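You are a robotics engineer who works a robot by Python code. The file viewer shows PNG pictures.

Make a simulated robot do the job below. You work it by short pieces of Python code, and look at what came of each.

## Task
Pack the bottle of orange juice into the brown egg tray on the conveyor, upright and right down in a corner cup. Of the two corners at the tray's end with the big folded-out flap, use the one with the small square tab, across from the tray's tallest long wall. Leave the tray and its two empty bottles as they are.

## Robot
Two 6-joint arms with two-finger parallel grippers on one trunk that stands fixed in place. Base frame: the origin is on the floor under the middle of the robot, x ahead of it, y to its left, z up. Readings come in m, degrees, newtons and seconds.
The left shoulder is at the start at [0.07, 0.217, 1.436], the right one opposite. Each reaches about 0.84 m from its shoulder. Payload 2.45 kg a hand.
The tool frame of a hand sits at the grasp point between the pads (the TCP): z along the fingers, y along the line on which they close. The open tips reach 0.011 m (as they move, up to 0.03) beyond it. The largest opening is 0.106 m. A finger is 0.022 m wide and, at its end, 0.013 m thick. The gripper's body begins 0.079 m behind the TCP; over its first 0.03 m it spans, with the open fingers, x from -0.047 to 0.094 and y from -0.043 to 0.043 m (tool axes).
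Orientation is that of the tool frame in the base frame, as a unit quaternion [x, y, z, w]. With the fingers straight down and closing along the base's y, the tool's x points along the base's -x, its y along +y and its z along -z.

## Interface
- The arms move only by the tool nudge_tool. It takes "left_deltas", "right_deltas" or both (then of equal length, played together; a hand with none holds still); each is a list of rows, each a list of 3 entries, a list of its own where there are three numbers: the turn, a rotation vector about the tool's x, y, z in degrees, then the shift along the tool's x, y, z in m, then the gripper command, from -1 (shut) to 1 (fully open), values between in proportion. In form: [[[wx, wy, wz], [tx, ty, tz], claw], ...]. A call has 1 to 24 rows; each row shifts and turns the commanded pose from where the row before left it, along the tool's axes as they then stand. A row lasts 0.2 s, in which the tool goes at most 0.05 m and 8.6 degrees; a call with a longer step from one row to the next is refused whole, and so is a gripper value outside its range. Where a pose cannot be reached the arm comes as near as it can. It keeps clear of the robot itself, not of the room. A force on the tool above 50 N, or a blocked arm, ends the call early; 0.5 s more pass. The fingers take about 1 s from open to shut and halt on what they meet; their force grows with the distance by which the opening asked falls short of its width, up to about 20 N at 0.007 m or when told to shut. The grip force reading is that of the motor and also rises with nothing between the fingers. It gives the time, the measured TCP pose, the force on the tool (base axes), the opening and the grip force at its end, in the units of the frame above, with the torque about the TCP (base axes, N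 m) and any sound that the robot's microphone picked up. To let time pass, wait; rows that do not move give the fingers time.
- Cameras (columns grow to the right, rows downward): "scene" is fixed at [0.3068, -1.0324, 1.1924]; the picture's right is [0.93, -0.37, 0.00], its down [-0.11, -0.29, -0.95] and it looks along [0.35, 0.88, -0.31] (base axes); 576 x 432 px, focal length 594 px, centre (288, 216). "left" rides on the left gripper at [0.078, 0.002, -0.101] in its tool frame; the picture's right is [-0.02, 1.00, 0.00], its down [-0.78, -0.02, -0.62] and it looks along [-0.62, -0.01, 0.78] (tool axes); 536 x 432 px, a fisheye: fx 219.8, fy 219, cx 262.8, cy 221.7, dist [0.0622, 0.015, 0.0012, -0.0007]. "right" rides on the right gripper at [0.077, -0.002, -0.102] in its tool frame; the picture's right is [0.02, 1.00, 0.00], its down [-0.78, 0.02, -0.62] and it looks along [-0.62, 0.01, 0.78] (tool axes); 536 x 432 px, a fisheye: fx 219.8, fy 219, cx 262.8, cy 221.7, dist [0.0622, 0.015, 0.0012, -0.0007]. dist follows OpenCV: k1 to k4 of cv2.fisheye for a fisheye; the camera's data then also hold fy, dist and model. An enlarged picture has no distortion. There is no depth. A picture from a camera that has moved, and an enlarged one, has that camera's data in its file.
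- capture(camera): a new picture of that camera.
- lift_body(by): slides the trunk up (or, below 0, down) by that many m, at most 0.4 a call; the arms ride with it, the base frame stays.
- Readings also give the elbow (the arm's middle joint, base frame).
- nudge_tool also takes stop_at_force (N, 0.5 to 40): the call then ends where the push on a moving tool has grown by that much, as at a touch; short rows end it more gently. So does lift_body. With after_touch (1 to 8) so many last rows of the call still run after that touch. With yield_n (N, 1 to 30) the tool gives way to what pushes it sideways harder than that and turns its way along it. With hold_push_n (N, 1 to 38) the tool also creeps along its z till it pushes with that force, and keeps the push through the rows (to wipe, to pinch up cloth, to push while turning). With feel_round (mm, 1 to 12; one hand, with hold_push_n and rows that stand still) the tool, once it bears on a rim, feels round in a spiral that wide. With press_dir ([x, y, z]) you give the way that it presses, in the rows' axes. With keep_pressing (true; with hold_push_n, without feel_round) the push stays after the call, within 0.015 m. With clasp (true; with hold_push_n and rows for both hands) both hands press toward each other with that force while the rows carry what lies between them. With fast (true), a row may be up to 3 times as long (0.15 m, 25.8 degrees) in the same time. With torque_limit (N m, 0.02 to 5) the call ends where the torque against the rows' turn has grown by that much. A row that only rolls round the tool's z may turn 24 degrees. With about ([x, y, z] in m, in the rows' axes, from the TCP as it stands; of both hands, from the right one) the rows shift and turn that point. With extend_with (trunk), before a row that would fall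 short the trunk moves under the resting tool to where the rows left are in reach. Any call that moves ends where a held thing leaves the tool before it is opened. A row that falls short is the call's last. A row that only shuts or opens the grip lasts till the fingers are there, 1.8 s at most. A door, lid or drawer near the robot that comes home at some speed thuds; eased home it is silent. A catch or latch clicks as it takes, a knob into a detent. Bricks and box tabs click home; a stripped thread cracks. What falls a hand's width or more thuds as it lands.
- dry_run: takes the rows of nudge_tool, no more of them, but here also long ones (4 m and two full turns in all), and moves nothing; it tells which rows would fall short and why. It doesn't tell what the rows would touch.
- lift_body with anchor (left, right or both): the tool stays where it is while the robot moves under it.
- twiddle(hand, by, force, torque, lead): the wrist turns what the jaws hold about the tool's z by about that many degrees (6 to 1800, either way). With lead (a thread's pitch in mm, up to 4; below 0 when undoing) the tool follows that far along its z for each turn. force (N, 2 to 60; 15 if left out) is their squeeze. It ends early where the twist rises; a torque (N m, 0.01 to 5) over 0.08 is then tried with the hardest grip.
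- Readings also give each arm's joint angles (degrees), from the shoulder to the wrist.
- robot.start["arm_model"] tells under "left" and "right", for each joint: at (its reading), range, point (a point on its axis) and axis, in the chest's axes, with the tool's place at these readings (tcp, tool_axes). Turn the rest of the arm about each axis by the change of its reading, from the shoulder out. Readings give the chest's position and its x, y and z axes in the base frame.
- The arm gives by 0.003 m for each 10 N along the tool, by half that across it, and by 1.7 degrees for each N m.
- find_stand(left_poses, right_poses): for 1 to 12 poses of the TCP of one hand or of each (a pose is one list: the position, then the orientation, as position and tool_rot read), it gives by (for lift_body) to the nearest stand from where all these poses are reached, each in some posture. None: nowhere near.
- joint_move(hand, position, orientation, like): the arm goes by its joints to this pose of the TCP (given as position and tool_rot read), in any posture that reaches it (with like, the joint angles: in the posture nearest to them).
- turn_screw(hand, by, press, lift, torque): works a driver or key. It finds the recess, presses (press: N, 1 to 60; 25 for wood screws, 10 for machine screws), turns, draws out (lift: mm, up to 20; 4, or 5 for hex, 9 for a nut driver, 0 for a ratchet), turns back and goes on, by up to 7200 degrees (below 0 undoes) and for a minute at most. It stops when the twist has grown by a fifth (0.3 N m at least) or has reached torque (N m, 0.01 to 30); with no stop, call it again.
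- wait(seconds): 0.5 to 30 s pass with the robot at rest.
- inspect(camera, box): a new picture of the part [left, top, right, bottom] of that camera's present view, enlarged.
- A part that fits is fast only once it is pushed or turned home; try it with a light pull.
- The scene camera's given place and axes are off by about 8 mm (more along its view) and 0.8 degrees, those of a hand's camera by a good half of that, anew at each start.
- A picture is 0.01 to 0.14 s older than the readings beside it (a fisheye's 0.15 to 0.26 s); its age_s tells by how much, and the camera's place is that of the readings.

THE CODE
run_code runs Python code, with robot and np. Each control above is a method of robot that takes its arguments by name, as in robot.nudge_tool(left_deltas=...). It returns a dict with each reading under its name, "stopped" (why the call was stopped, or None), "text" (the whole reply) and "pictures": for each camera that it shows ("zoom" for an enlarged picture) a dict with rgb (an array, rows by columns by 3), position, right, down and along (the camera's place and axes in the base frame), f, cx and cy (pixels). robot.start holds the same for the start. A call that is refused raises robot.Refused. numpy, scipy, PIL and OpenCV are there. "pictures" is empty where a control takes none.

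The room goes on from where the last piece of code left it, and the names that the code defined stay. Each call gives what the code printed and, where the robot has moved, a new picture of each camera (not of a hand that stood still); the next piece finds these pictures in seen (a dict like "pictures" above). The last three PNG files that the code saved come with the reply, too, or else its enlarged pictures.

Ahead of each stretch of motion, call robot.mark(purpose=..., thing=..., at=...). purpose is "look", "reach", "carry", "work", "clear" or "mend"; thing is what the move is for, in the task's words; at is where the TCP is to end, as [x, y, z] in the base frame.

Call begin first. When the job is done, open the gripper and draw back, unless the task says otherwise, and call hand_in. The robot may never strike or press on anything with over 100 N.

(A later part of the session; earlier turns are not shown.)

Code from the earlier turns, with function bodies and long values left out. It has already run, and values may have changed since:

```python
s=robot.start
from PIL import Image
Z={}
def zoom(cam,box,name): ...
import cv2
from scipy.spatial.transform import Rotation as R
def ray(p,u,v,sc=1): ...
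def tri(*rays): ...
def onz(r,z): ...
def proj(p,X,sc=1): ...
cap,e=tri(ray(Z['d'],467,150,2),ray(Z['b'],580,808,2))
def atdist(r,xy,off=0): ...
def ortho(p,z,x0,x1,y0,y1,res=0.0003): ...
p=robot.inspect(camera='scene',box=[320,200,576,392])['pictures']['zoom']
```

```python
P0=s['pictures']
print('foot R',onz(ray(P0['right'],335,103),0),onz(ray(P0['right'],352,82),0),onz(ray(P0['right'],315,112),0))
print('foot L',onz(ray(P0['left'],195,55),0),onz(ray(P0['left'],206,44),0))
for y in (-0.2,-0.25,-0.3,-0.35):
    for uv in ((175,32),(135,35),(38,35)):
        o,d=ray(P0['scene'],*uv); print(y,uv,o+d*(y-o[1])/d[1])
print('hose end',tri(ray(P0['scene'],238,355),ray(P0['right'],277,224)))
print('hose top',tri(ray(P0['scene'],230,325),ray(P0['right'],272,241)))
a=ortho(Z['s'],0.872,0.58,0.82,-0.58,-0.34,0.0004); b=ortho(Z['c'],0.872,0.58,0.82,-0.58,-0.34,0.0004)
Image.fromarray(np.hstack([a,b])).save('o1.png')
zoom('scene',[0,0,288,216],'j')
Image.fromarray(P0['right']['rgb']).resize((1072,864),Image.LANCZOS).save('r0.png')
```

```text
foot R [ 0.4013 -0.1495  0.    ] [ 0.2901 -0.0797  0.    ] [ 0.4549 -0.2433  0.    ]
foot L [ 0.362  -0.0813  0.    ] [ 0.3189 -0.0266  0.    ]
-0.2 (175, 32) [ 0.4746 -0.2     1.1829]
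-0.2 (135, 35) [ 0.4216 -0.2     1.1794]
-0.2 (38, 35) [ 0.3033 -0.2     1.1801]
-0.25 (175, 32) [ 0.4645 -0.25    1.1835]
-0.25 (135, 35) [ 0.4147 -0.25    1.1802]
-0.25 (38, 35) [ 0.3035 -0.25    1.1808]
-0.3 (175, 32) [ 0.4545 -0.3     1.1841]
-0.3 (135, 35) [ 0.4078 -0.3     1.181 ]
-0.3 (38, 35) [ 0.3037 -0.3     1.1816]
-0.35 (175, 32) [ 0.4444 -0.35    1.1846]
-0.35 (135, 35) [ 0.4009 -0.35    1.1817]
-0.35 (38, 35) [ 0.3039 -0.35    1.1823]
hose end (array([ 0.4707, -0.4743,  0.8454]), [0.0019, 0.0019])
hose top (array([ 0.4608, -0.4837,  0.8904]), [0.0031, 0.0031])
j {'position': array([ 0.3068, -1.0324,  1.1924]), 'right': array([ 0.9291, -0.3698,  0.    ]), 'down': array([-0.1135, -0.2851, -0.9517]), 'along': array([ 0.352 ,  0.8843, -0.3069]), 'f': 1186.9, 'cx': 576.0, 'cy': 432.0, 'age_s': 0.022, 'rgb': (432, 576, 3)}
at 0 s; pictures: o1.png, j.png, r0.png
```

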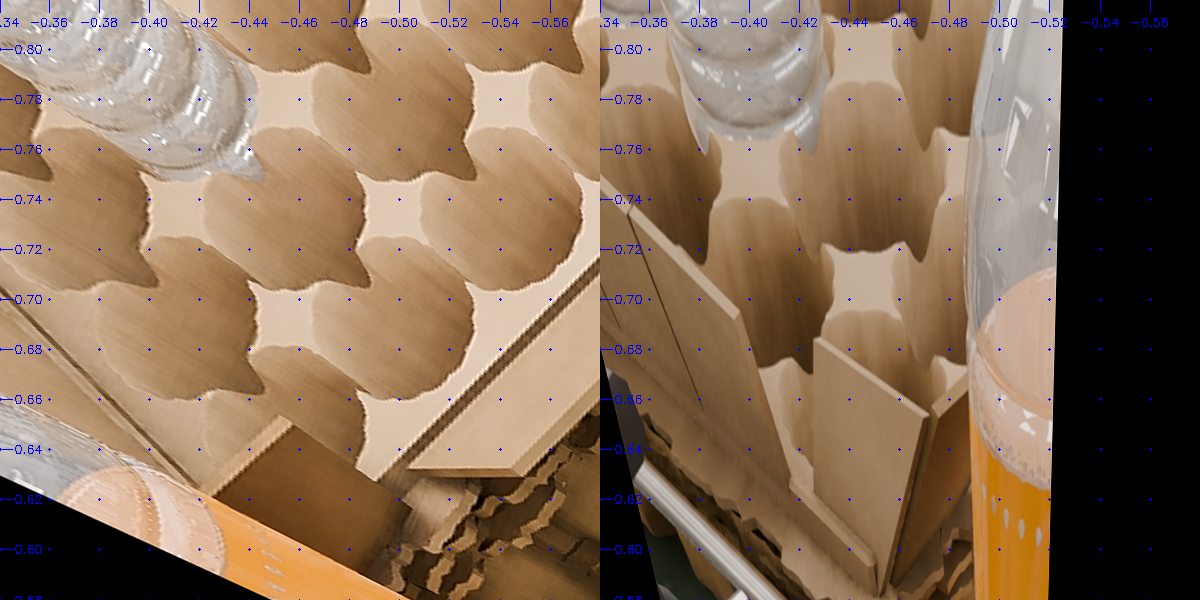

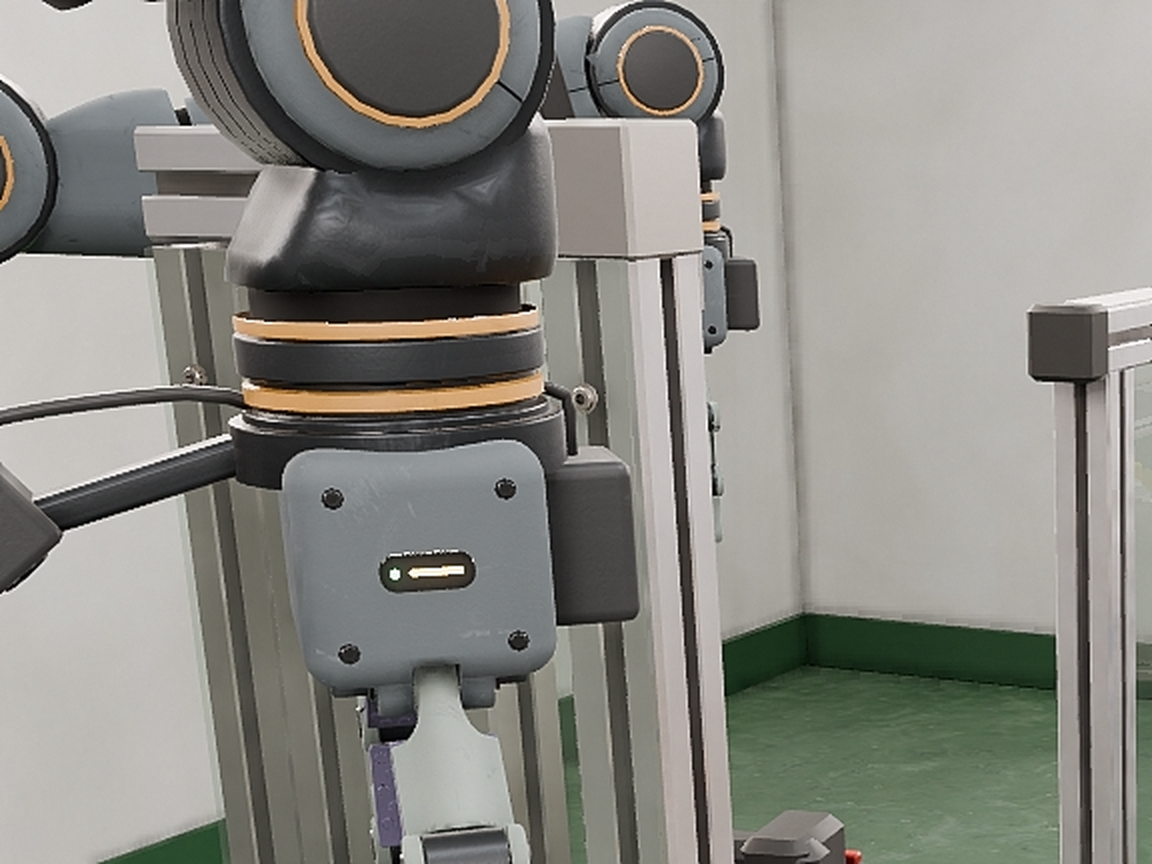

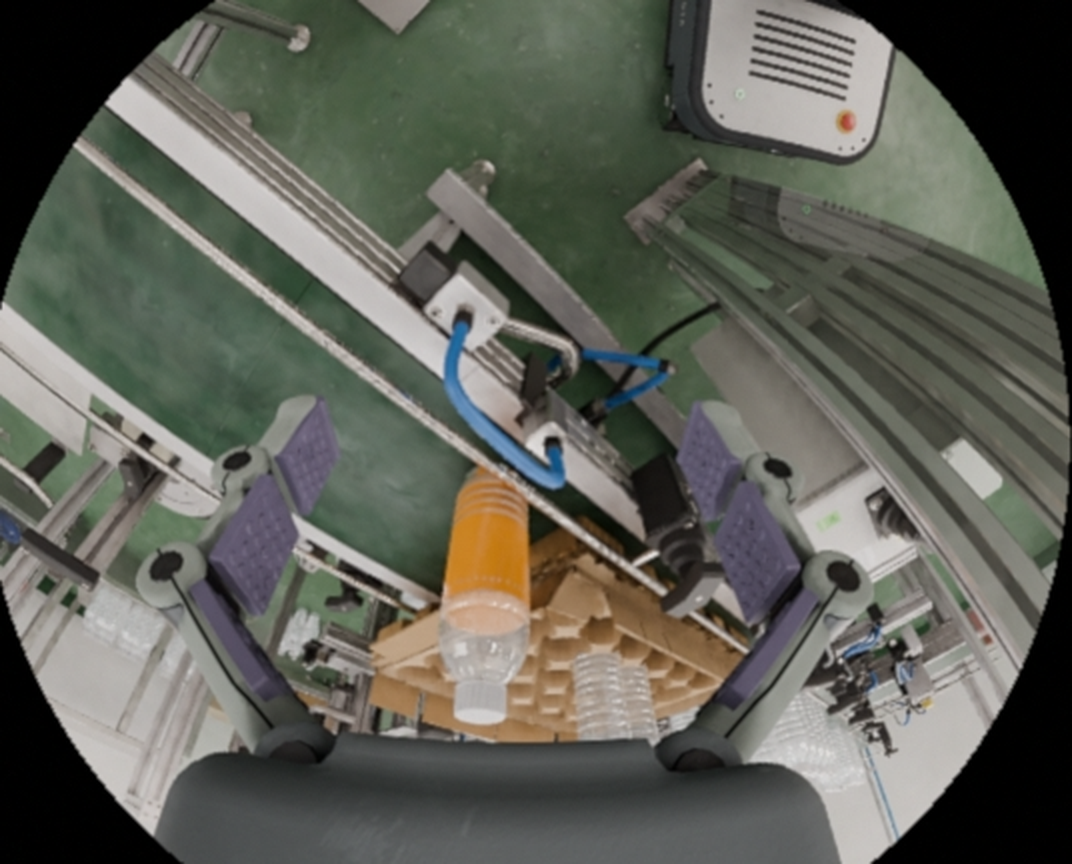

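```python
from scipy.optimize import least_squares
M=s['arm_model']['right']
Cp=np.array(s['chest position']); Ca=np.array(s['chest axes']).T
def fk(q):
    Rm=np.eye(3); t=np.zeros(3); pts=[]
    for i in range(7):
        p=np.array(M['point'][i]); a=np.array(M['axis'][i])
        pts.append(Rm@p+t)
        if np.linalg.norm(a)>0.5:
            Ri=R.from_rotvec(a/np.linalg.norm(a)*np.radians(q[i]-M['at'][i])).as_matrix()
            t=t+Rm@(p-Ri@p); Rm=Rm@Ri
    return Ca@(Rm@np.array(M['tcp'])+t)+Cp, Ca@Rm@np.array(M['tool_axes']).T, np.array([Ca@p+Cp for p in pts])
idx=[0,1,3,4,5,6]
def ik(p,Rm,q0):
    def f(x):
        q=np.zeros(7);q[idx]=x; a,b,_=fk(q)
        return np.r_[a-p,0.2*R.from_matrix(b@Rm.T).as_rotvec()]
    lo=np.array(M['range'])[idx,0];hi=np.array(M['range'])[idx,1]
    r=least_squares(f,np.clip(np.array(q0)[idx],lo+.01,hi-.01),bounds=(lo,hi)); q=np.zeros(7);q[idx]=r.x
    return q,np.linalg.norm(r.fun)
R0=R.from_quat([0,1,0,0])
def ori(tilt,yaw): return R.from_euler('z',yaw,degrees=True)*R.from_euler('y',-tilt,degrees=True)*R0
from scipy.spatial.transform import Slerp
for tilt,yaw in((25,0),(30,0),(30,-10),(30,-20),(35,-10)):
    q=np.array(s['right_joint angles']); pp=np.array(s['right_position']); rr=R0
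    print(tilt,yaw,ori(tilt,yaw).as_matrix()[:,2])
    for p in([0.49,-0.52,1.07],[0.525,-0.52,1.016],[0.525,-0.52,1.14],[0.642,-0.45,1.14],[0.642,-0.45,1.015]):
        sl=Slerp([0,1],R.concatenate([rr,ori(tilt,yaw)]))
        for a in np.linspace(0,1,8)[1:]:
            q,e=ik(pp+(np.array(p)-pp)*a,sl(a).as_matrix(),q)
        pp=np.array(p);rr=ori(tilt,yaw)
        print('  ',p,q.round(0),round(e,4),'elbow',fk(q)[2][3],'wrist',fk(q)[2][5])
```

```text
25 0 [ 0.4226  0.     -0.9063]
   [0.49, -0.52, 1.07] [-10.  70.   0.  91.  69. -55.   1.] 0.0 elbow [ 0.0818 -0.4979  1.3308] wrist [ 0.3983 -0.52    1.2667]
   [0.525, -0.52, 1.016] [  6.  49.   0.  77.  54. -63. -11.] 0.0 elbow [ 0.1205 -0.4434  1.2454] wrist [ 0.4333 -0.52    1.2127]
   [0.525, -0.52, 1.14] [  6.  66.   0.  89.  66. -70.  -1.] 0.0 elbow [ 0.1115 -0.49    1.3183] wrist [ 0.4333 -0.52    1.3367]
   [0.642, -0.45, 1.14] [ 37.  32.   0.  70.  31. -85. -11.] 0.0 elbow [ 0.2464 -0.3762  1.2529] wrist [ 0.5503 -0.45    1.3367]
   [0.642, -0.45, 1.015] [ 34.  27.   0.  55.  29. -67. -17.] 0.0 elbow [ 0.2419 -0.3537  1.2317] wrist [ 0.5503 -0.45    1.2117]
30 0 [ 0.5    0.    -0.866]
   [0.49, -0.52, 1.07] [-20.  79.   0.  93.  75. -41.   5.] 0.0 elbow [ 0.0781 -0.5097  1.3702] wrist [ 0.3815 -0.52    1.2579]
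   [0.525, -0.52, 1.016] [  1.  52.   0.  80.  57. -55. -10.] 0.0 elbow [ 0.1037 -0.4514  1.2515] wrist [ 0.4165 -0.52    1.2039]
   [0.525, -0.52, 1.14] [ -4.  75.   0.  92.  73. -57.   3.] 0.0 elbow [ 0.0942 -0.5049  1.3546] wrist [ 0.4165 -0.52    1.3279]
   [0.642, -0.45, 1.14] [ 33.  34.   0.  75.  35. -80.  -9.] 0.0 elbow [ 0.2275 -0.3857  1.2443] wrist [ 0.5335 -0.45    1.3279]
   [0.642, -0.45, 1.015] [ 29.  28.   0.  59.  32. -63. -16.] 0.0 elbow [ 0.2232 -0.3597  1.2211] wrist [ 0.5335 -0.45    1.2029]
30 -10 [ 0.4924 -0.0868 -0.866 ]
   [0.49, -0.52, 1.07] [-19.  76.   0.  96.  63. -45.  23.] 0.0 elbow [ 0.076  -0.5073  1.3601] wrist [ 0.3831 -0.5012  1.2579]
   [0.525, -0.52, 1.016] [  1.  50.   0.  83.  48. -56.   5.] 0.0 elbow [ 0.1017 -0.447   1.2457] wrist [ 0.4181 -0.5012  1.2039]
   [0.525, -0.52, 1.14] [ -3.  73.   0.  95.  64. -60.  18.] 0.0 elbow [ 0.0949 -0.5021  1.3454] wrist [ 0.4181 -0.5012  1.3279]
   [0.642, -0.45, 1.14] [ 32.  32.   0.  77.  28. -81.   2.] 0.0 elbow [ 0.229  -0.3767  1.2379] wrist [ 0.5351 -0.4312  1.3279]
   [0.642, -0.45, 1.015] [ 28.  27.   0.  62.  25. -63.  -2.] 0.0 elbow [ 0.2216 -0.3516  1.2149] wrist [ 0.5351 -0.4312  1.2029]
30 -20 [ 0.4698 -0.171  -0.866 ]
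   [0.49, -0.52, 1.07] [-15.  71.   0.  98.  52. -52.  36.] 0.0 elbow [ 0.0743 -0.4999  1.3357] wrist [ 0.388  -0.4829  1.2579]
   [0.525, -0.52, 1.016] [  1.  48.   0.  85.  39. -59.  19.] 0.0 elbow [ 0.104  -0.439   1.2368] wrist [ 0.423  -0.4829  1.2039]
   [0.525, -0.52, 1.14] [ -0.  68.   0.  97.  54. -66.  30.] 0.0 elbow [ 0.0995 -0.494   1.3243] wrist [ 0.423  -0.4829  1.3279]
   [0.642, -0.45, 1.14] [ 33.  30.   0.  78.  20. -82.  13.] 0.0 elbow [ 0.2342 -0.365   1.2332] wrist [ 0.54   -0.4129  1.3279]
   [0.642, -0.45, 1.015] [ 28.  25.   0.  63.  16. -64.  10.] 0.0 elbow [ 0.2244 -0.3415  1.211 ] wrist [ 0.54   -0.4129  1.2029]
35 -10 [ 0.5649 -0.0996 -0.8192]
   [0.49, -0.52, 1.07] [-32.  90.   0.  98.  60. -27.  39.] 0.0013 elbow [ 0.0953 -0.5155  1.4196] wrist [ 0.3688 -0.4982  1.2474]
   [0.525, -0.52, 1.016] [ -4.  52.   0.  85.  48. -48.   8.] 0.0 elbow [ 0.0871 -0.4529  1.2511] wrist [ 0.4024 -0.4984  1.1938]
   [0.525, -0.52, 1.14] [-19.  90.   0.  98.  70. -39.  29.] 0.0004 elbow [ 0.0981 -0.5155  1.4256] wrist [ 0.4029 -0.4983  1.3178]
   [0.642, -0.45, 1.14] [ 28.  34.   0.  81.  29. -75.   5.] 0.0 elbow [ 0.2109 -0.3842  1.2305] wrist [ 0.5194 -0.4284  1.3178]
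   [0.642, -0.45, 1.015] [ 24.  28.   0.  66.  26. -57.  -1.] 0.0 elbow [ 0.2043 -0.3555  1.2062] wrist [ 0.5194 -0.4284  1.1928]
at 0 s; pictures: none, as the robot has not moved
```

```python
zoom('scene',[40,180,200,300],'g0a')
zoom('scene',[50,100,170,190],'g0b')
zoom('right',[140,100,380,340],'r0z')
def rows_for(p0,r0,poses,grips):
    rows=[];p=np.array(p0);r=r0
    for (pn,rn),g in zip(poses,grips):
        rows.append([np.degrees((r.inv()*rn).as_rotvec()).tolist(),r.inv().apply(pn-p).tolist(),float(g)])
        p=np.array(pn);r=rn
    return rows
def ease(n):
    t=np.linspace(0,1,n+1)[1:]; return 3*t**2-2*t**3
def line(st,p1,r1,n,g0,g1=None):
    p0=np.array(st['right_position']);r0=R.from_quat(st['right_tool_rot'])
    sl=Slerp([0,1],R.concatenate([r0,r1])); a=ease(n)
    g1=g0 if g1 is None else g1
    return rows_for(p0,r0,[(p0+(np.array(p1)-p0)*x,sl(x)) for x in a],g0+(g1-g0)*a)
RG=ori(25,0)
rows=line(s,[0.506,-0.519,1.063],RG,10,1,0.1)
print(robot.dry_run(right_deltas=rows)['text'])
```

```text
g0a {'position': array([ 0.3068, -1.0324,  1.1924]), 'right': array([ 0.9291, -0.3698,  0.    ]), 'down': array([-0.1135, -0.2851, -0.9517]), 'along': array([ 0.352 ,  0.8843, -0.3069]), 'f': 2136.4, 'cx': 892.8, 'cy': 129.6, 'age_s': 0.022, 'rgb': (432, 576, 3)}
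g0b {'position': array([ 0.3068, -1.0324,  1.1924]), 'right': array([ 0.9291, -0.3698,  0.    ]), 'down': array([-0.1135, -0.2851, -0.9517]), 'along': array([ 0.352 ,  0.8843, -0.3069]), 'f': 2848.6, 'cx': 1142.4, 'cy': 556.8, 'age_s': 0.022, 'rgb': (432, 576, 3)}
r0z {'position': array([ 0.27  , -0.4984,  1.0961]), 'right': array([-0.0197,  0.9998, -0.0012]), 'down': array([0.7827, 0.0161, 0.6221]), 'along': array([ 0.622 ,  0.0113, -0.7829]), 'f': 408.9, 'cx': 275.3, 'cy': 272.3, 'age_s': 0.185, 'rgb': (536, 536, 3)}
every row is in reach
at 0 s; pictures: scene, g0a.png, g0b.png, r0z.png
```

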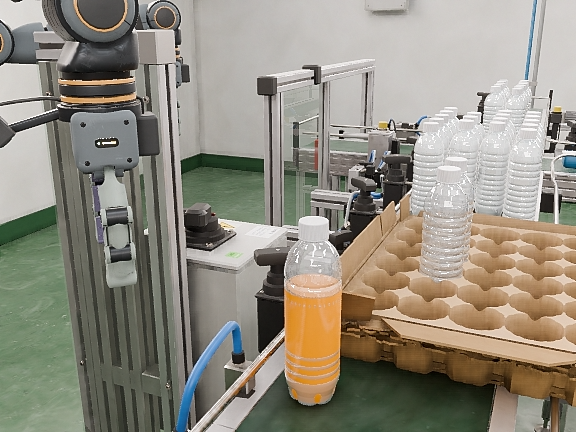

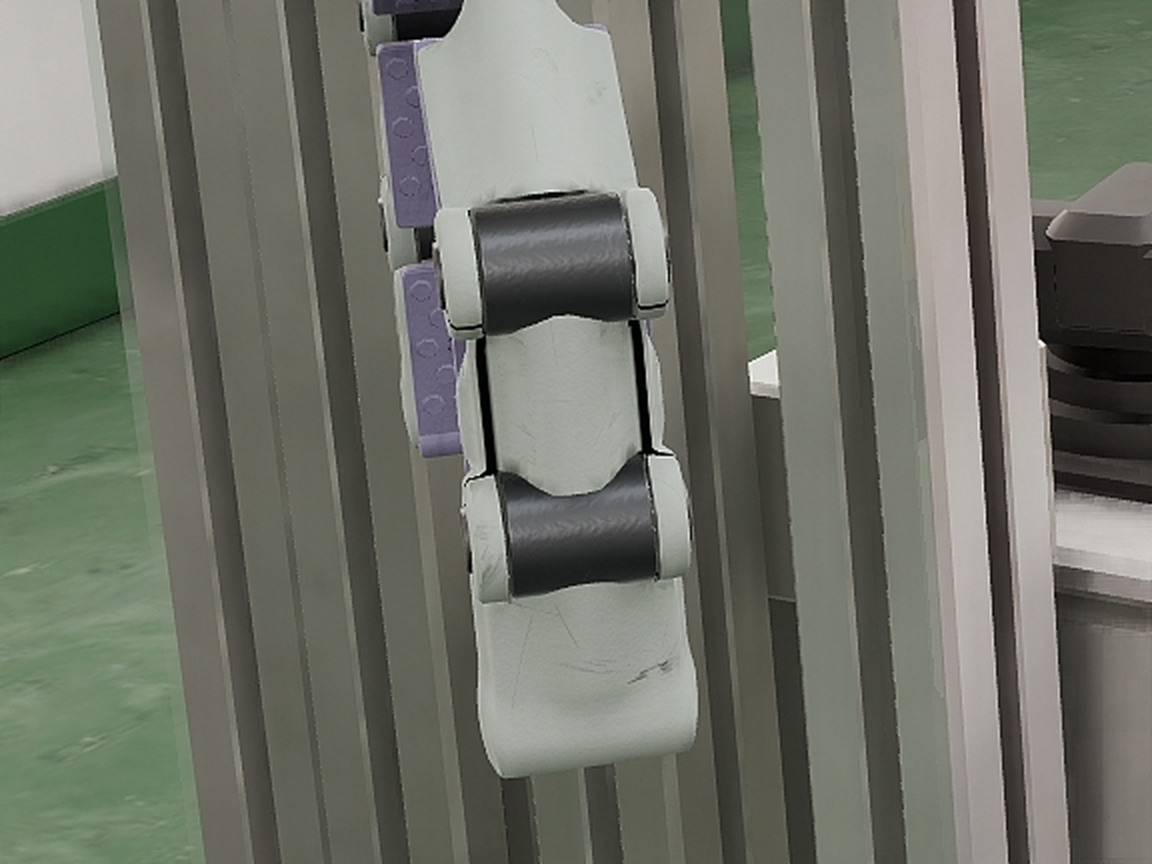

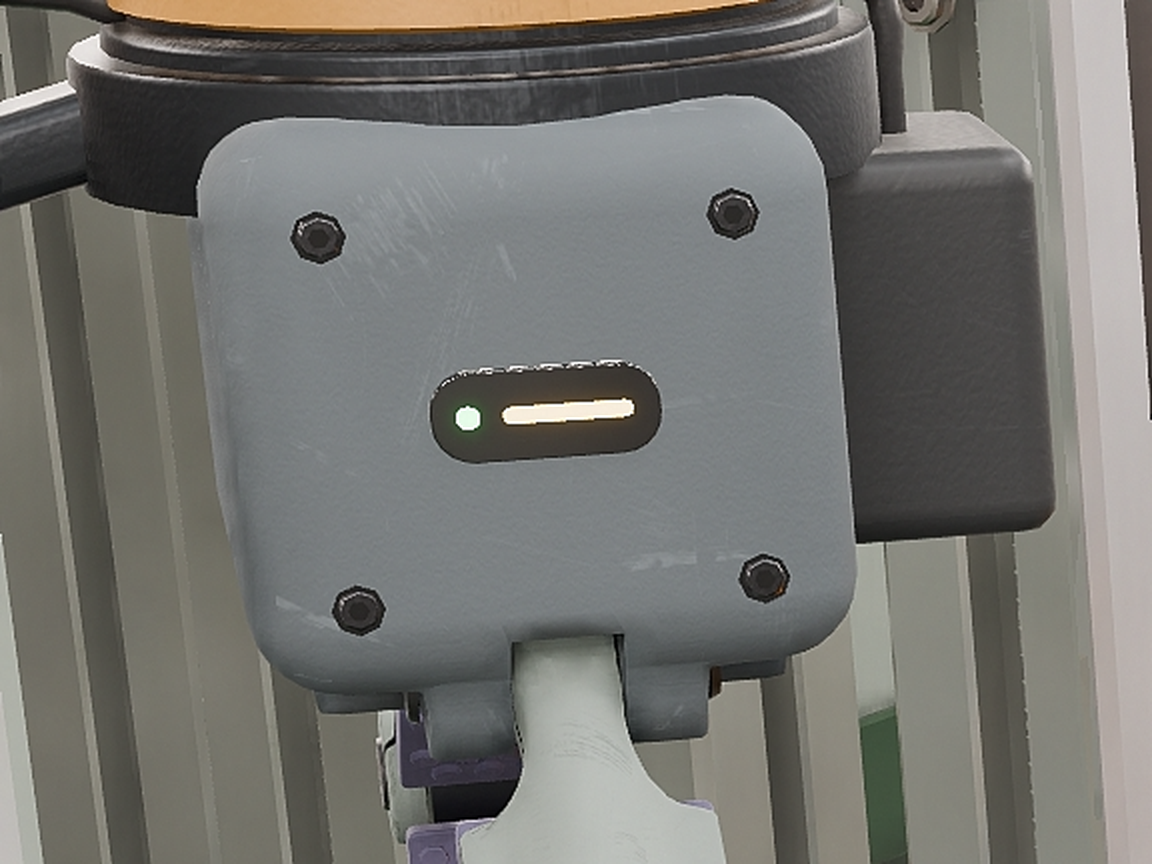

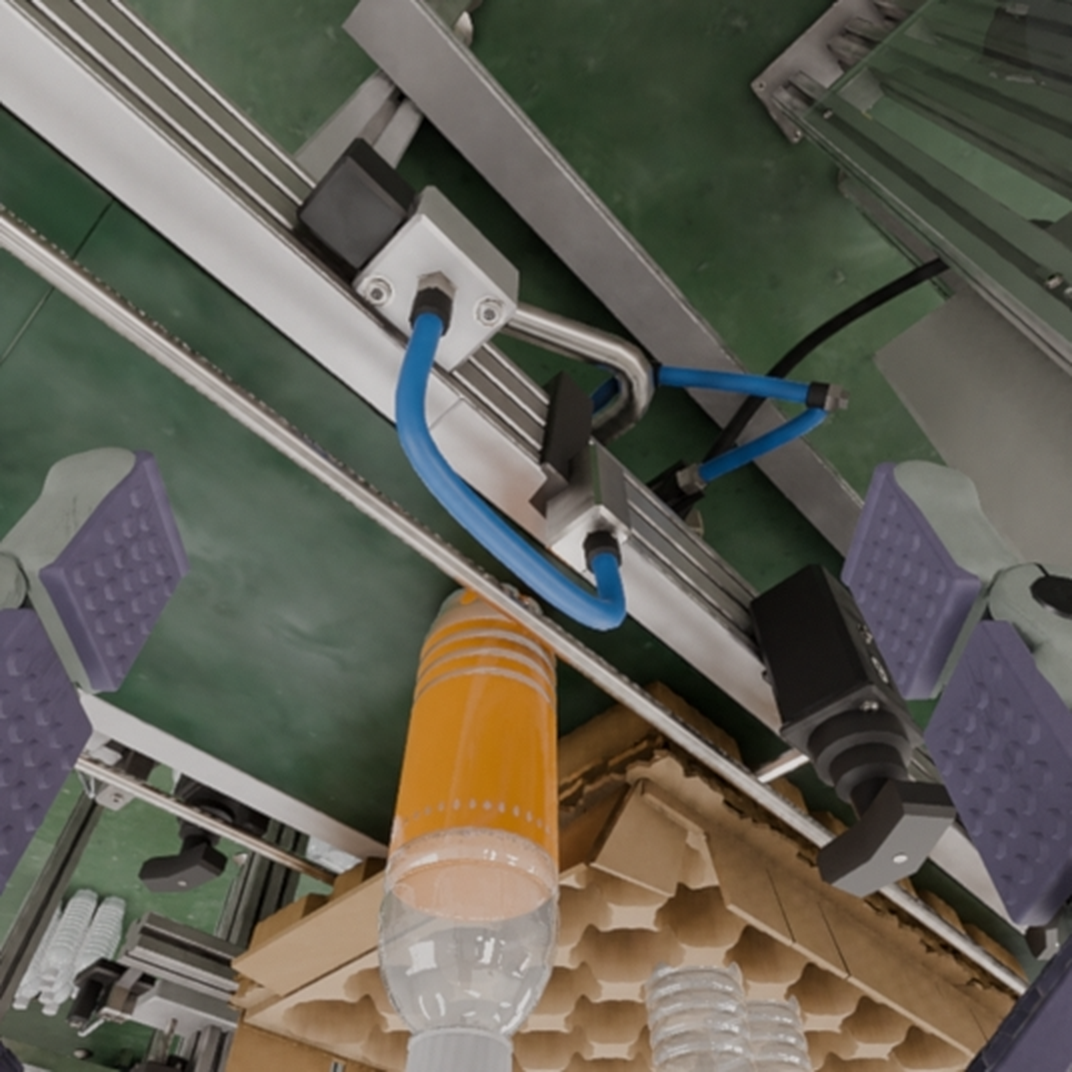

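```python
robot.mark(purpose='reach',thing='bottle of orange juice',at=[0.506,-0.519,1.063])
s1=robot.nudge_tool(right_deltas=rows); print(s1['text'])
```

```text
t: 3.4
left_position: [0.5317, 0.2159, 0.9938]
left_tool_rot: [0.0, 1.0, 0.001, -0.001]
left_force: [-0.2, -0.3, -0.1]
left_ft_torque: [0.01, 0.0, 0.01]
left_grip_width: 0.1059
left_finger_force: 0.0
left_joint angles: [21.8, 0.0, 0.0, 80.8, -0.1, -102.6, -0.1]
left_elbow: [0.2063, 0.2171, 1.1682]
right_position: [0.5027, -0.5188, 1.065]
right_tool_rot: [-0.002, 0.976, 0.002, 0.217]
right_force: [-0.5, 0.7, -0.2]
right_ft_torque: [0.02, 0.03, 0.0]
right_grip_width: 0.0593
right_finger_force: 0.2
right_joint angles: [-5.1, 64.7, 0.0, 89.0, 65.3, -59.2, -1.2]
right_elbow: [0.0892, -0.4849, 1.3061]
right joints allow a turn about the tool's z of: [170.0, -170.0]
trunk travel left (down, up): [-0.909, 0.031]
chest position: [0.0038, -0.0032, 1.4349]
chest axes: [[1.0, 0.0, -0.0025], [0.0, 1.0, 0.0013], [0.0025, -0.0013, 1.0]]
at 3 s; pictures: scene, right
```

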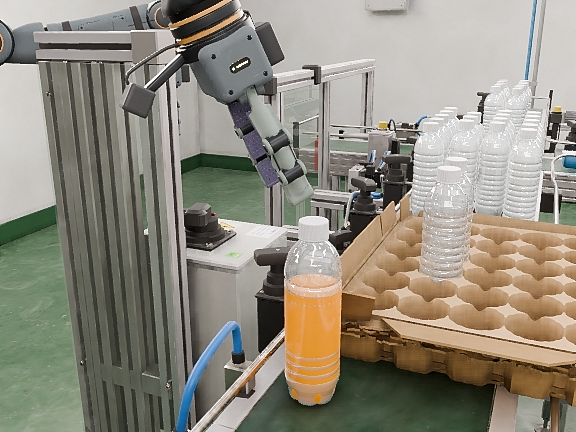

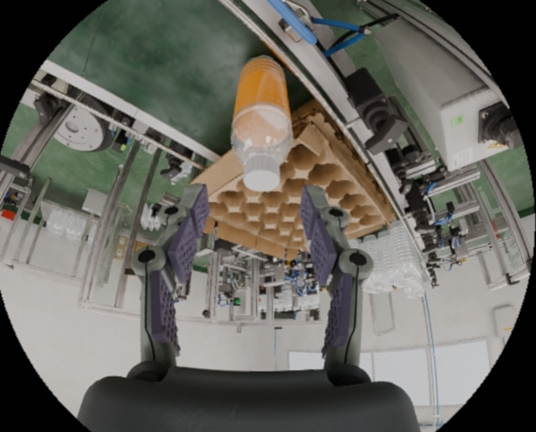

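```python
P1=dict(seen)
zoom('scene',[225,140,365,245],'g1a')
zoom('right',[185,100,345,260],'r1a')
zoom('right',[275,100,375,200],'r1b')
```

```text
g1a {'position': array([ 0.3068, -1.0324,  1.1924]), 'right': array([ 0.9291, -0.3698,  0.    ]), 'down': array([-0.1135, -0.2851, -0.9517]), 'along': array([ 0.352 ,  0.8843, -0.3069]), 'f': 2441.6, 'cx': 259.2, 'cy': 312.7, 'age_s': 0.026, 'rgb': (432, 576, 3)}
r1a {'position': array([ 0.3893, -0.5198,  1.1247]), 'right': array([-0.0217,  0.9997, -0.0079]), 'down': array([0.4445, 0.0168, 0.8956]), 'along': array([ 0.8955,  0.0159, -0.4448]), 'f': 649.2, 'cx': 259.9, 'cy': 413.3, 'age_s': 0.155, 'rgb': (536, 536, 3)}
r1b {'position': array([ 0.3893, -0.5198,  1.1247]), 'right': array([-0.0217,  0.9997, -0.0079]), 'down': array([0.4445, 0.0168, 0.8956]), 'along': array([ 0.8955,  0.0159, -0.4448]), 'f': 963.2, 'cx': -48.9, 'cy': 631.4, 'age_s': 0.155, 'rgb': (536, 536, 3)}
at 3 s; pictures: g1a.png, r1a.png, r1b.png
```

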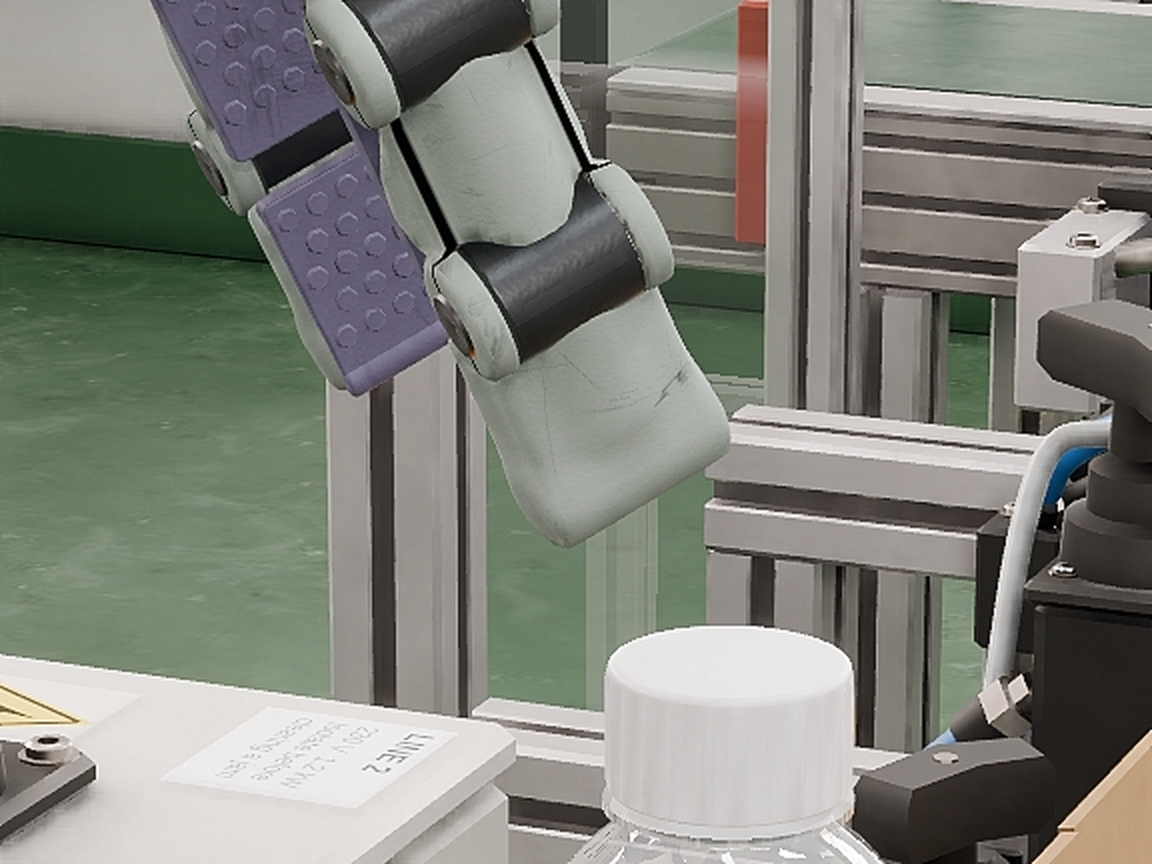

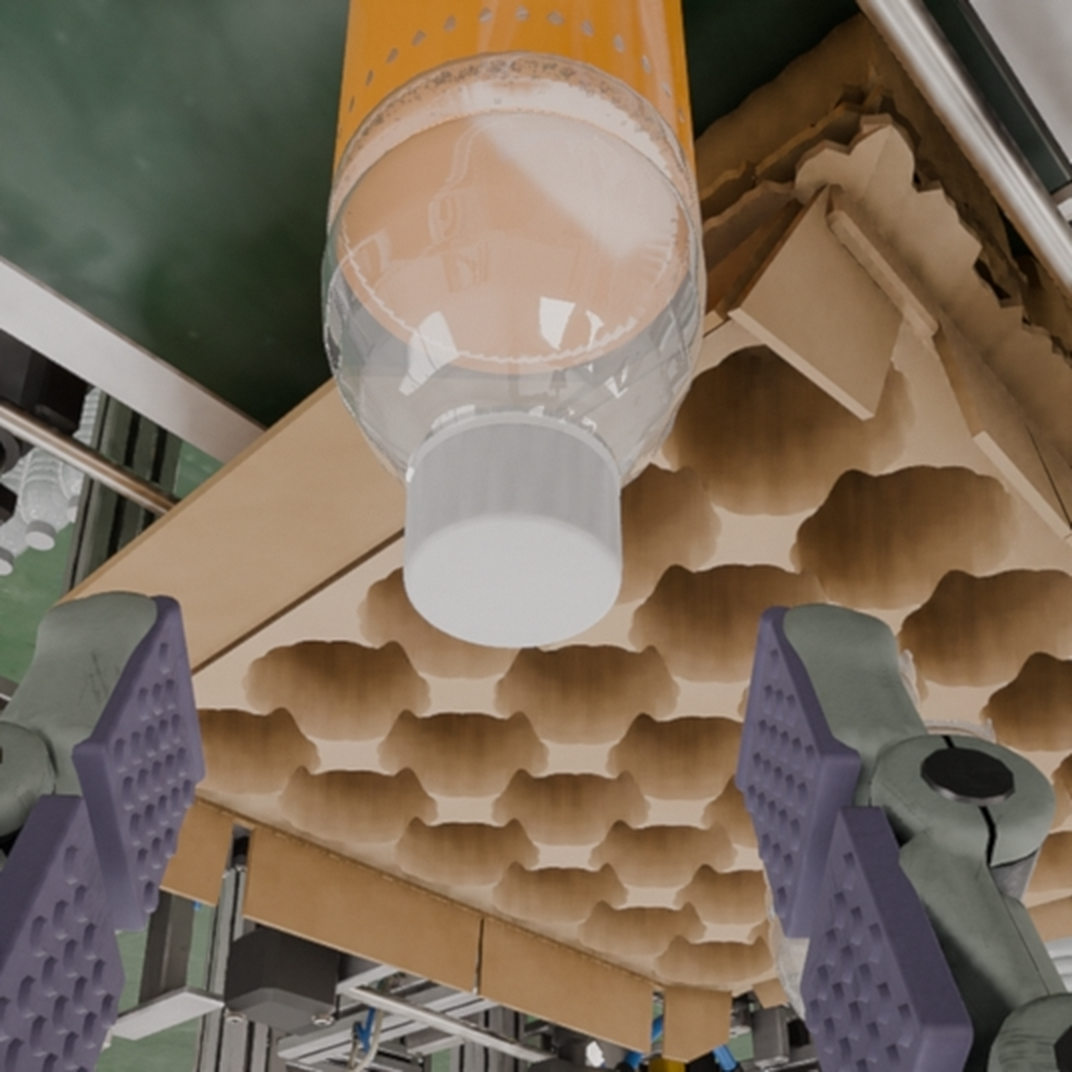

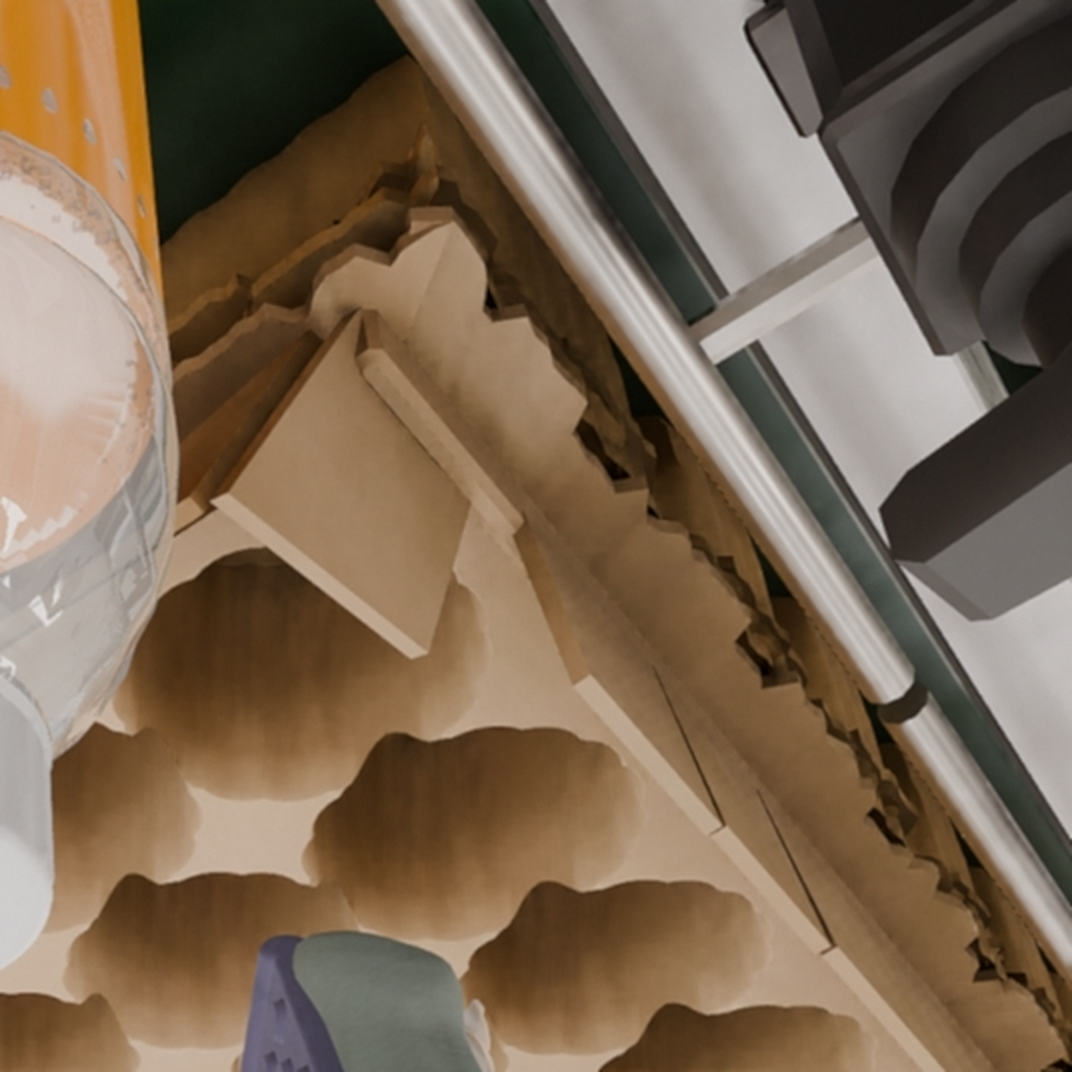

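```python
zoom('scene',[175,20,295,110],'g1b')
zoom('right',[180,80,420,290],'r1c')
zoom('right',[320,110,430,230],'r1d')
```

```text
g1b {'position': array([ 0.3068, -1.0324,  1.1924]), 'right': array([ 0.9291, -0.3698,  0.    ]), 'down': array([-0.1135, -0.2851, -0.9517]), 'along': array([ 0.352 ,  0.8843, -0.3069]), 'f': 2848.6, 'cx': 542.4, 'cy': 940.8, 'age_s': 0.026, 'rgb': (432, 576, 3)}
r1c {'position': array([ 0.3893, -0.5198,  1.1247]), 'right': array([-0.0217,  0.9997, -0.0079]), 'down': array([0.4445, 0.0168, 0.8956]), 'along': array([ 0.8955,  0.0159, -0.4448]), 'f': 384.5, 'cx': 170.4, 'cy': 361.5, 'age_s': 0.155, 'rgb': (536, 536, 3)}
r1d {'position': array([ 0.3893, -0.5198,  1.1247]), 'right': array([-0.0217,  0.9997, -0.0079]), 'down': array([0.4445, 0.0168, 0.8956]), 'along': array([ 0.8955,  0.0159, -0.4448]), 'f': 750.6, 'cx': -199.4, 'cy': 497.4, 'age_s': 0.155, 'rgb': (536, 536, 3)}
at 3 s; pictures: g1b.png, r1c.png, r1d.png
```

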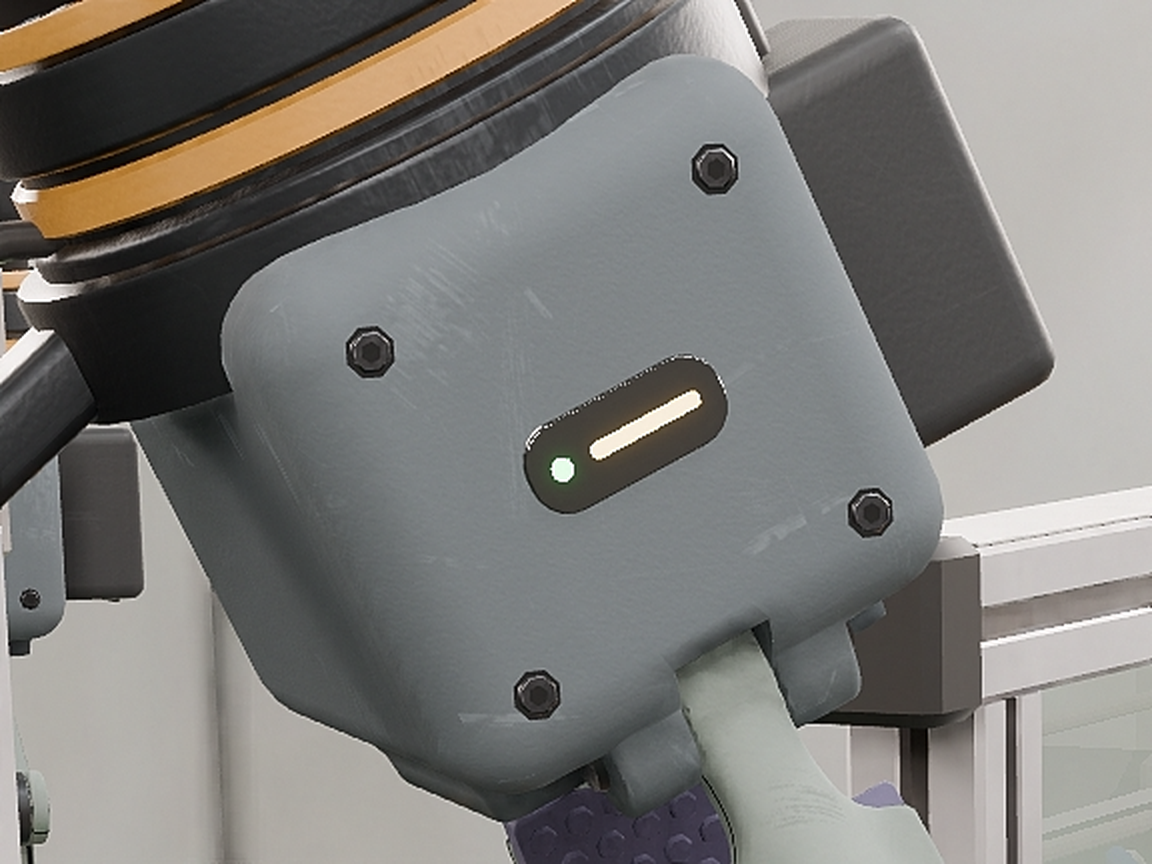

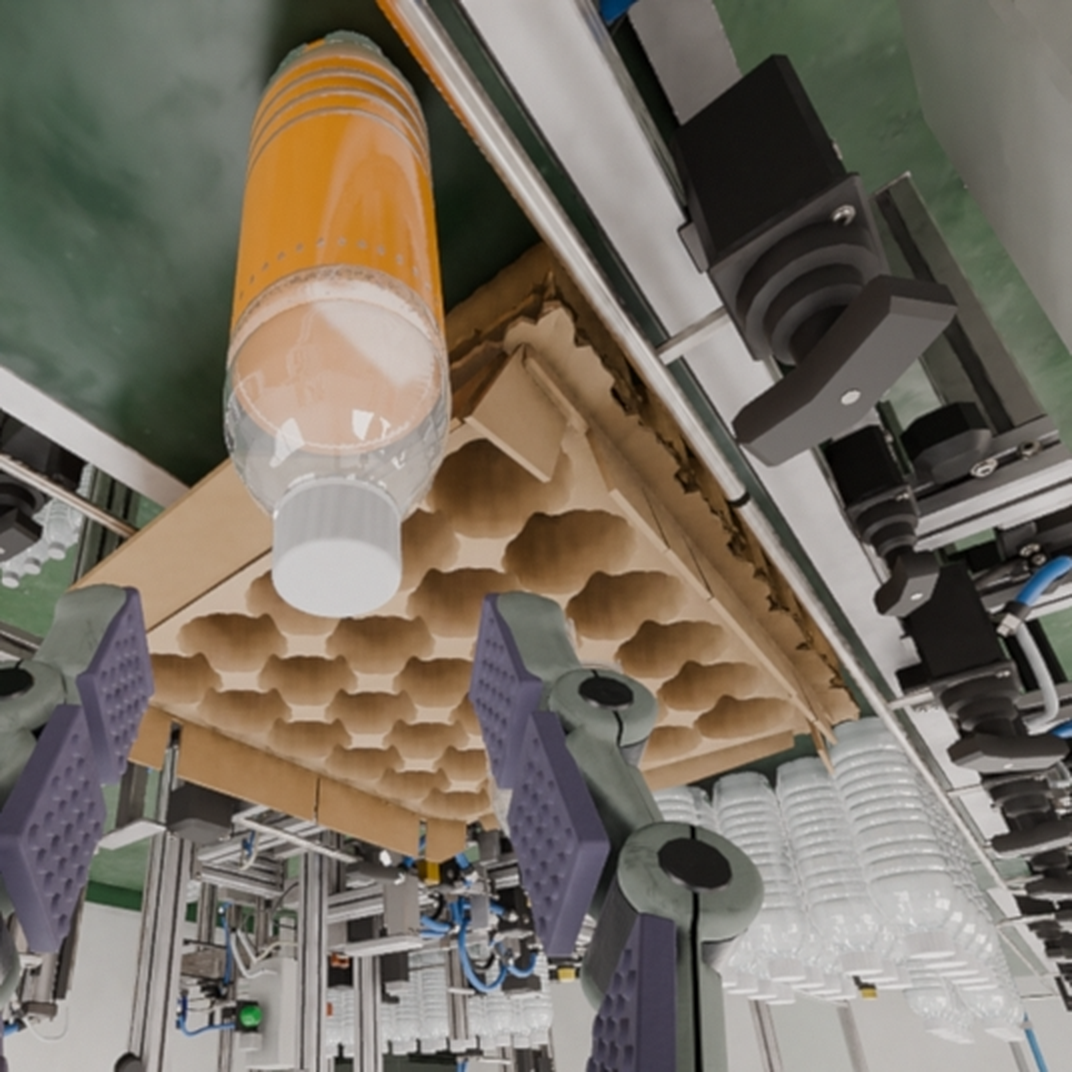

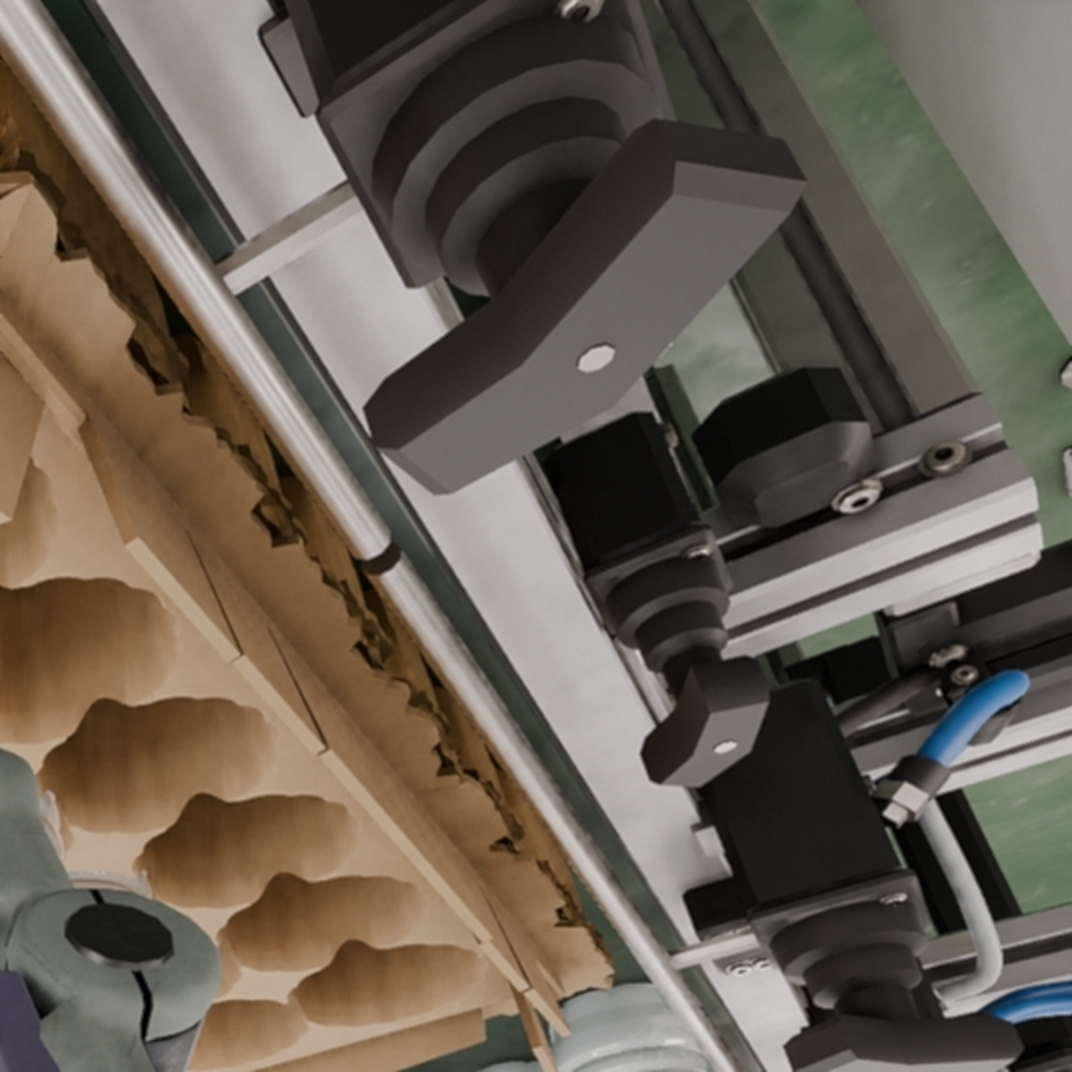

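```python
POSE={}
def setpose(st,*names):
    for n in names: POSE[n]=(np.array(st['right_position']),R.from_quat(st['right_tool_rot']))
setpose(s,'b','c','f','h','r0z','g0a','g0b'); setpose(s1,'g1a','g1b','r1a','r1b','r1c','r1d')
def isscene(p): return abs(p['position'][1]+1.0324)<1e-3
def cam(n,x):
    p=dict(Z[n])
    if isscene(p): dp=x[0:3]; dr=R.from_rotvec(x[3:6])
    else:
        Rt=POSE[n][1]; dp=Rt.apply(x[6:9]); dr=R.from_rotvec(Rt.apply(x[9:12]))
    p['position']=p['position']+dp
    for k in('right','down','along'): p[k]=dr.apply(np.array(p[k]))
    return p
W={'cap':[('d',467,150),('b',580,808),('r1a',513,577)],
 'slit1':[('d',765,455),('h',433,402),('r1b',716,830)],
 'slit2':[('d',860,344),('h',537,464),('r1b',828,951)],
 'screw':[('d',123,428),('h',635,243),('r1d',596,358)],
 'screw2':[('d',718,259),('r1d',725,747)],
 'screw3':[('d',856,39),('r1d',893,899)],
 'diamond':[('a',755,362),('c',440,770),('r1b',255,835)],
 'tabA':[('c',306,605),('r1b',212,502)],
 'tabB':[('c',560,706),('r1b',418,657)],
 'wallA':[('c',735,740),('r1b',578,684)],
 'rag':[('c',506,251),('r1b',411,208)],
}
# points on the tool: parameters sx, sy, z1, z2, d1, hw
def toolpts(t):
    sx,sy,z1,z2,d1,hw,d0=t[:7]
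    o=[]
    for n,uv in(('g0b',[(318,237),(733,213),(358,610),(764,578)]),('g1b',[(370,352),(715,168),(537,694),(870,512)]))+tuple(EXTRA):
        for X,u in zip([(sx,sy,z1),(-sx,sy,z1),(sx,sy,z2),(-sx,sy,z2)],uv):
            if u: o.append((n,X,u,2))
    w=0.053
    o+=[('r0z',(hw,-w,d0),(150,453),4),('r0z',(-hw,-w,d0),(188,572),4),('r0z',(hw,w,d0),(880,465),4),('r0z',(-hw,w,d0),(843,580),4),('g0a',(hw,w,d0),(421,457),4)]
    w=0.0593/2
    o+=[('r1a',(hw,-w,d1),(175,598),6),('r1a',(-hw,-w,d1),(204,777),6),('r1a',(hw,w,d1),(768,608),6),('r1a',(-hw,w,d1),(736,785),6),('g1a',(hw,w,d1),(355,396),4)]
    return o
EXTRA=[]
def ba():
    names=list(W)
    x0=np.r_[np.zeros(12),[0.017,-0.035,-0.122,-0.09,0.025,0.011,0.011],np.concatenate([tri(*[ray(Z[n],u,v,2) for n,u,v in W[k]])[0] for k in names])]
    def f(x,pr=False):
        res=[x[0:3]/0.008,x[3:6]/np.radians(0.7),x[6:9]/0.004,x[9:12]/np.radians(0.4),[(x[18]-0.011)/0.001]]
        C={n:cam(n,x) for n in Z if n in POSE or isscene(Z[n])}
        for i,k in enumerate(names):
            X=x[19+3*i:22+3*i]; e=[]
            for n,u,v in W[k]:
                r=proj(C[n],X,2)[0]-(u,v); res.append(r/max(2,Z[n]['f']*2*0.001)); e.append(r.round(1))
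            if pr: print(k,X,e)
        for n,X,u,sg in toolpts(x[12:19]):
            r=proj(C[n],POSE[n][0]+POSE[n][1].apply(X),2)[0]-u; res.append(r/sg)
            if pr: print(n,r.round(1),end='; ')
        return np.concatenate(res)
    r=least_squares(f,x0,x_scale=0.01,loss='soft_l1'); f(r.x,True)
    print('\nscene',r.x[:3],np.degrees(r.x[3:6]),'hand',r.x[6:9],np.degrees(r.x[9:12]),'tool',r.x[12:19])
    cov=np.linalg.inv(r.jac.T@r.jac); print('cap sd',np.sqrt(np.diag(cov))[19:22])
    return r.x,{k:r.x[19+3*i:22+3*i] for i,k in enumerate(names)}
X,WP=ba()
zt=WP['diamond'][2]
a=ortho(cam('s',X),zt,0.58,0.82,-0.58,-0.34,0.0004); b=ortho(cam('r1a',X),zt,0.58,0.82,-0.58,-0.34,0.0004)
Image.fromarray(np.hstack([a,b])).save('o1.png')
```

```text
cap [ 0.5431 -0.5126  1.0031] [array([-3.7,  5.8]), array([-0. , -0.1]), array([-0. ,  1.1])]
slit1 [ 0.654  -0.3693  0.8999] [array([ 0.4, -1. ]), array([-0. , -0.1]), array([ 0. , -0.1])]
slit2 [ 0.6875 -0.3342  0.8999] [array([ 0.8, -1.9]), array([ 0.1, -0.1]), array([-0.1, -0.2])]
screw [ 0.5659 -0.3469  0.9085] [array([1.5, 2.4]), array([-0.2,  0.7]), array([ 0.4, -0.3])]
screw2 [ 0.739  -0.1842  0.8564] [array([-0.6,  0.9]), array([0. , 0.2])]
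screw3 [ 0.8356 -0.0522  0.847 ] [array([-1.2,  3. ]), array([0. , 0.6])]
diamond [ 0.7076 -0.4356  0.8599] [array([-0.4, -4.2]), array([ 1.1, -1.6]), array([-1.2,  0.5])]
tabA [ 0.5877 -0.4679  0.8997] [array([0.5, 0.1]), array([-0.3, -0.1])]
tabB [ 0.62   -0.4296  0.8958] [array([-0.4, -0.1]), array([0.3, 0.1])]
wallA [ 0.6196 -0.4053  0.9008] [array([0.1, 0. ]), array([-0., -0.])]
rag [ 0.5781 -0.4369  0.8487] [array([0.7, 0.2]), array([-0.4, -0.2])]
g0b [-1.  1.]; g0b [-1.7 -1. ]; g0b [1.2 0.1]; g0b [ 0.3 -2.1]; g1b [-0.   0.5]; g1b [-0.2 -0.1]; g1b [0.5 1.5]; g1b [ 0.6 -0.4]; r0z [ 8.8 -3.8]; r0z [ 8.4 -2.6]; r0z [9.8 1.4]; r0z [7.3 2.9]; g0a [0.3 0.5]; r1a [-9.4 -4.2]; r1a [-10.1  -2.2]; r1a [-16.3   1.1]; r1a [-12.4   2.2]; g1a [ 2.  -1.3]; 
scene [ 0.002  -0.0062  0.0041] [-0.0576  0.3901  0.1386] hand [-0.0024  0.0044  0.0111] [-0.201   0.1872 -0.5478] tool [ 0.017  -0.0368 -0.1246 -0.0926  0.0262  0.0113  0.0101]
cap sd [0.0014 0.0008 0.0018]
at 3 s; pictures: o1.png
```

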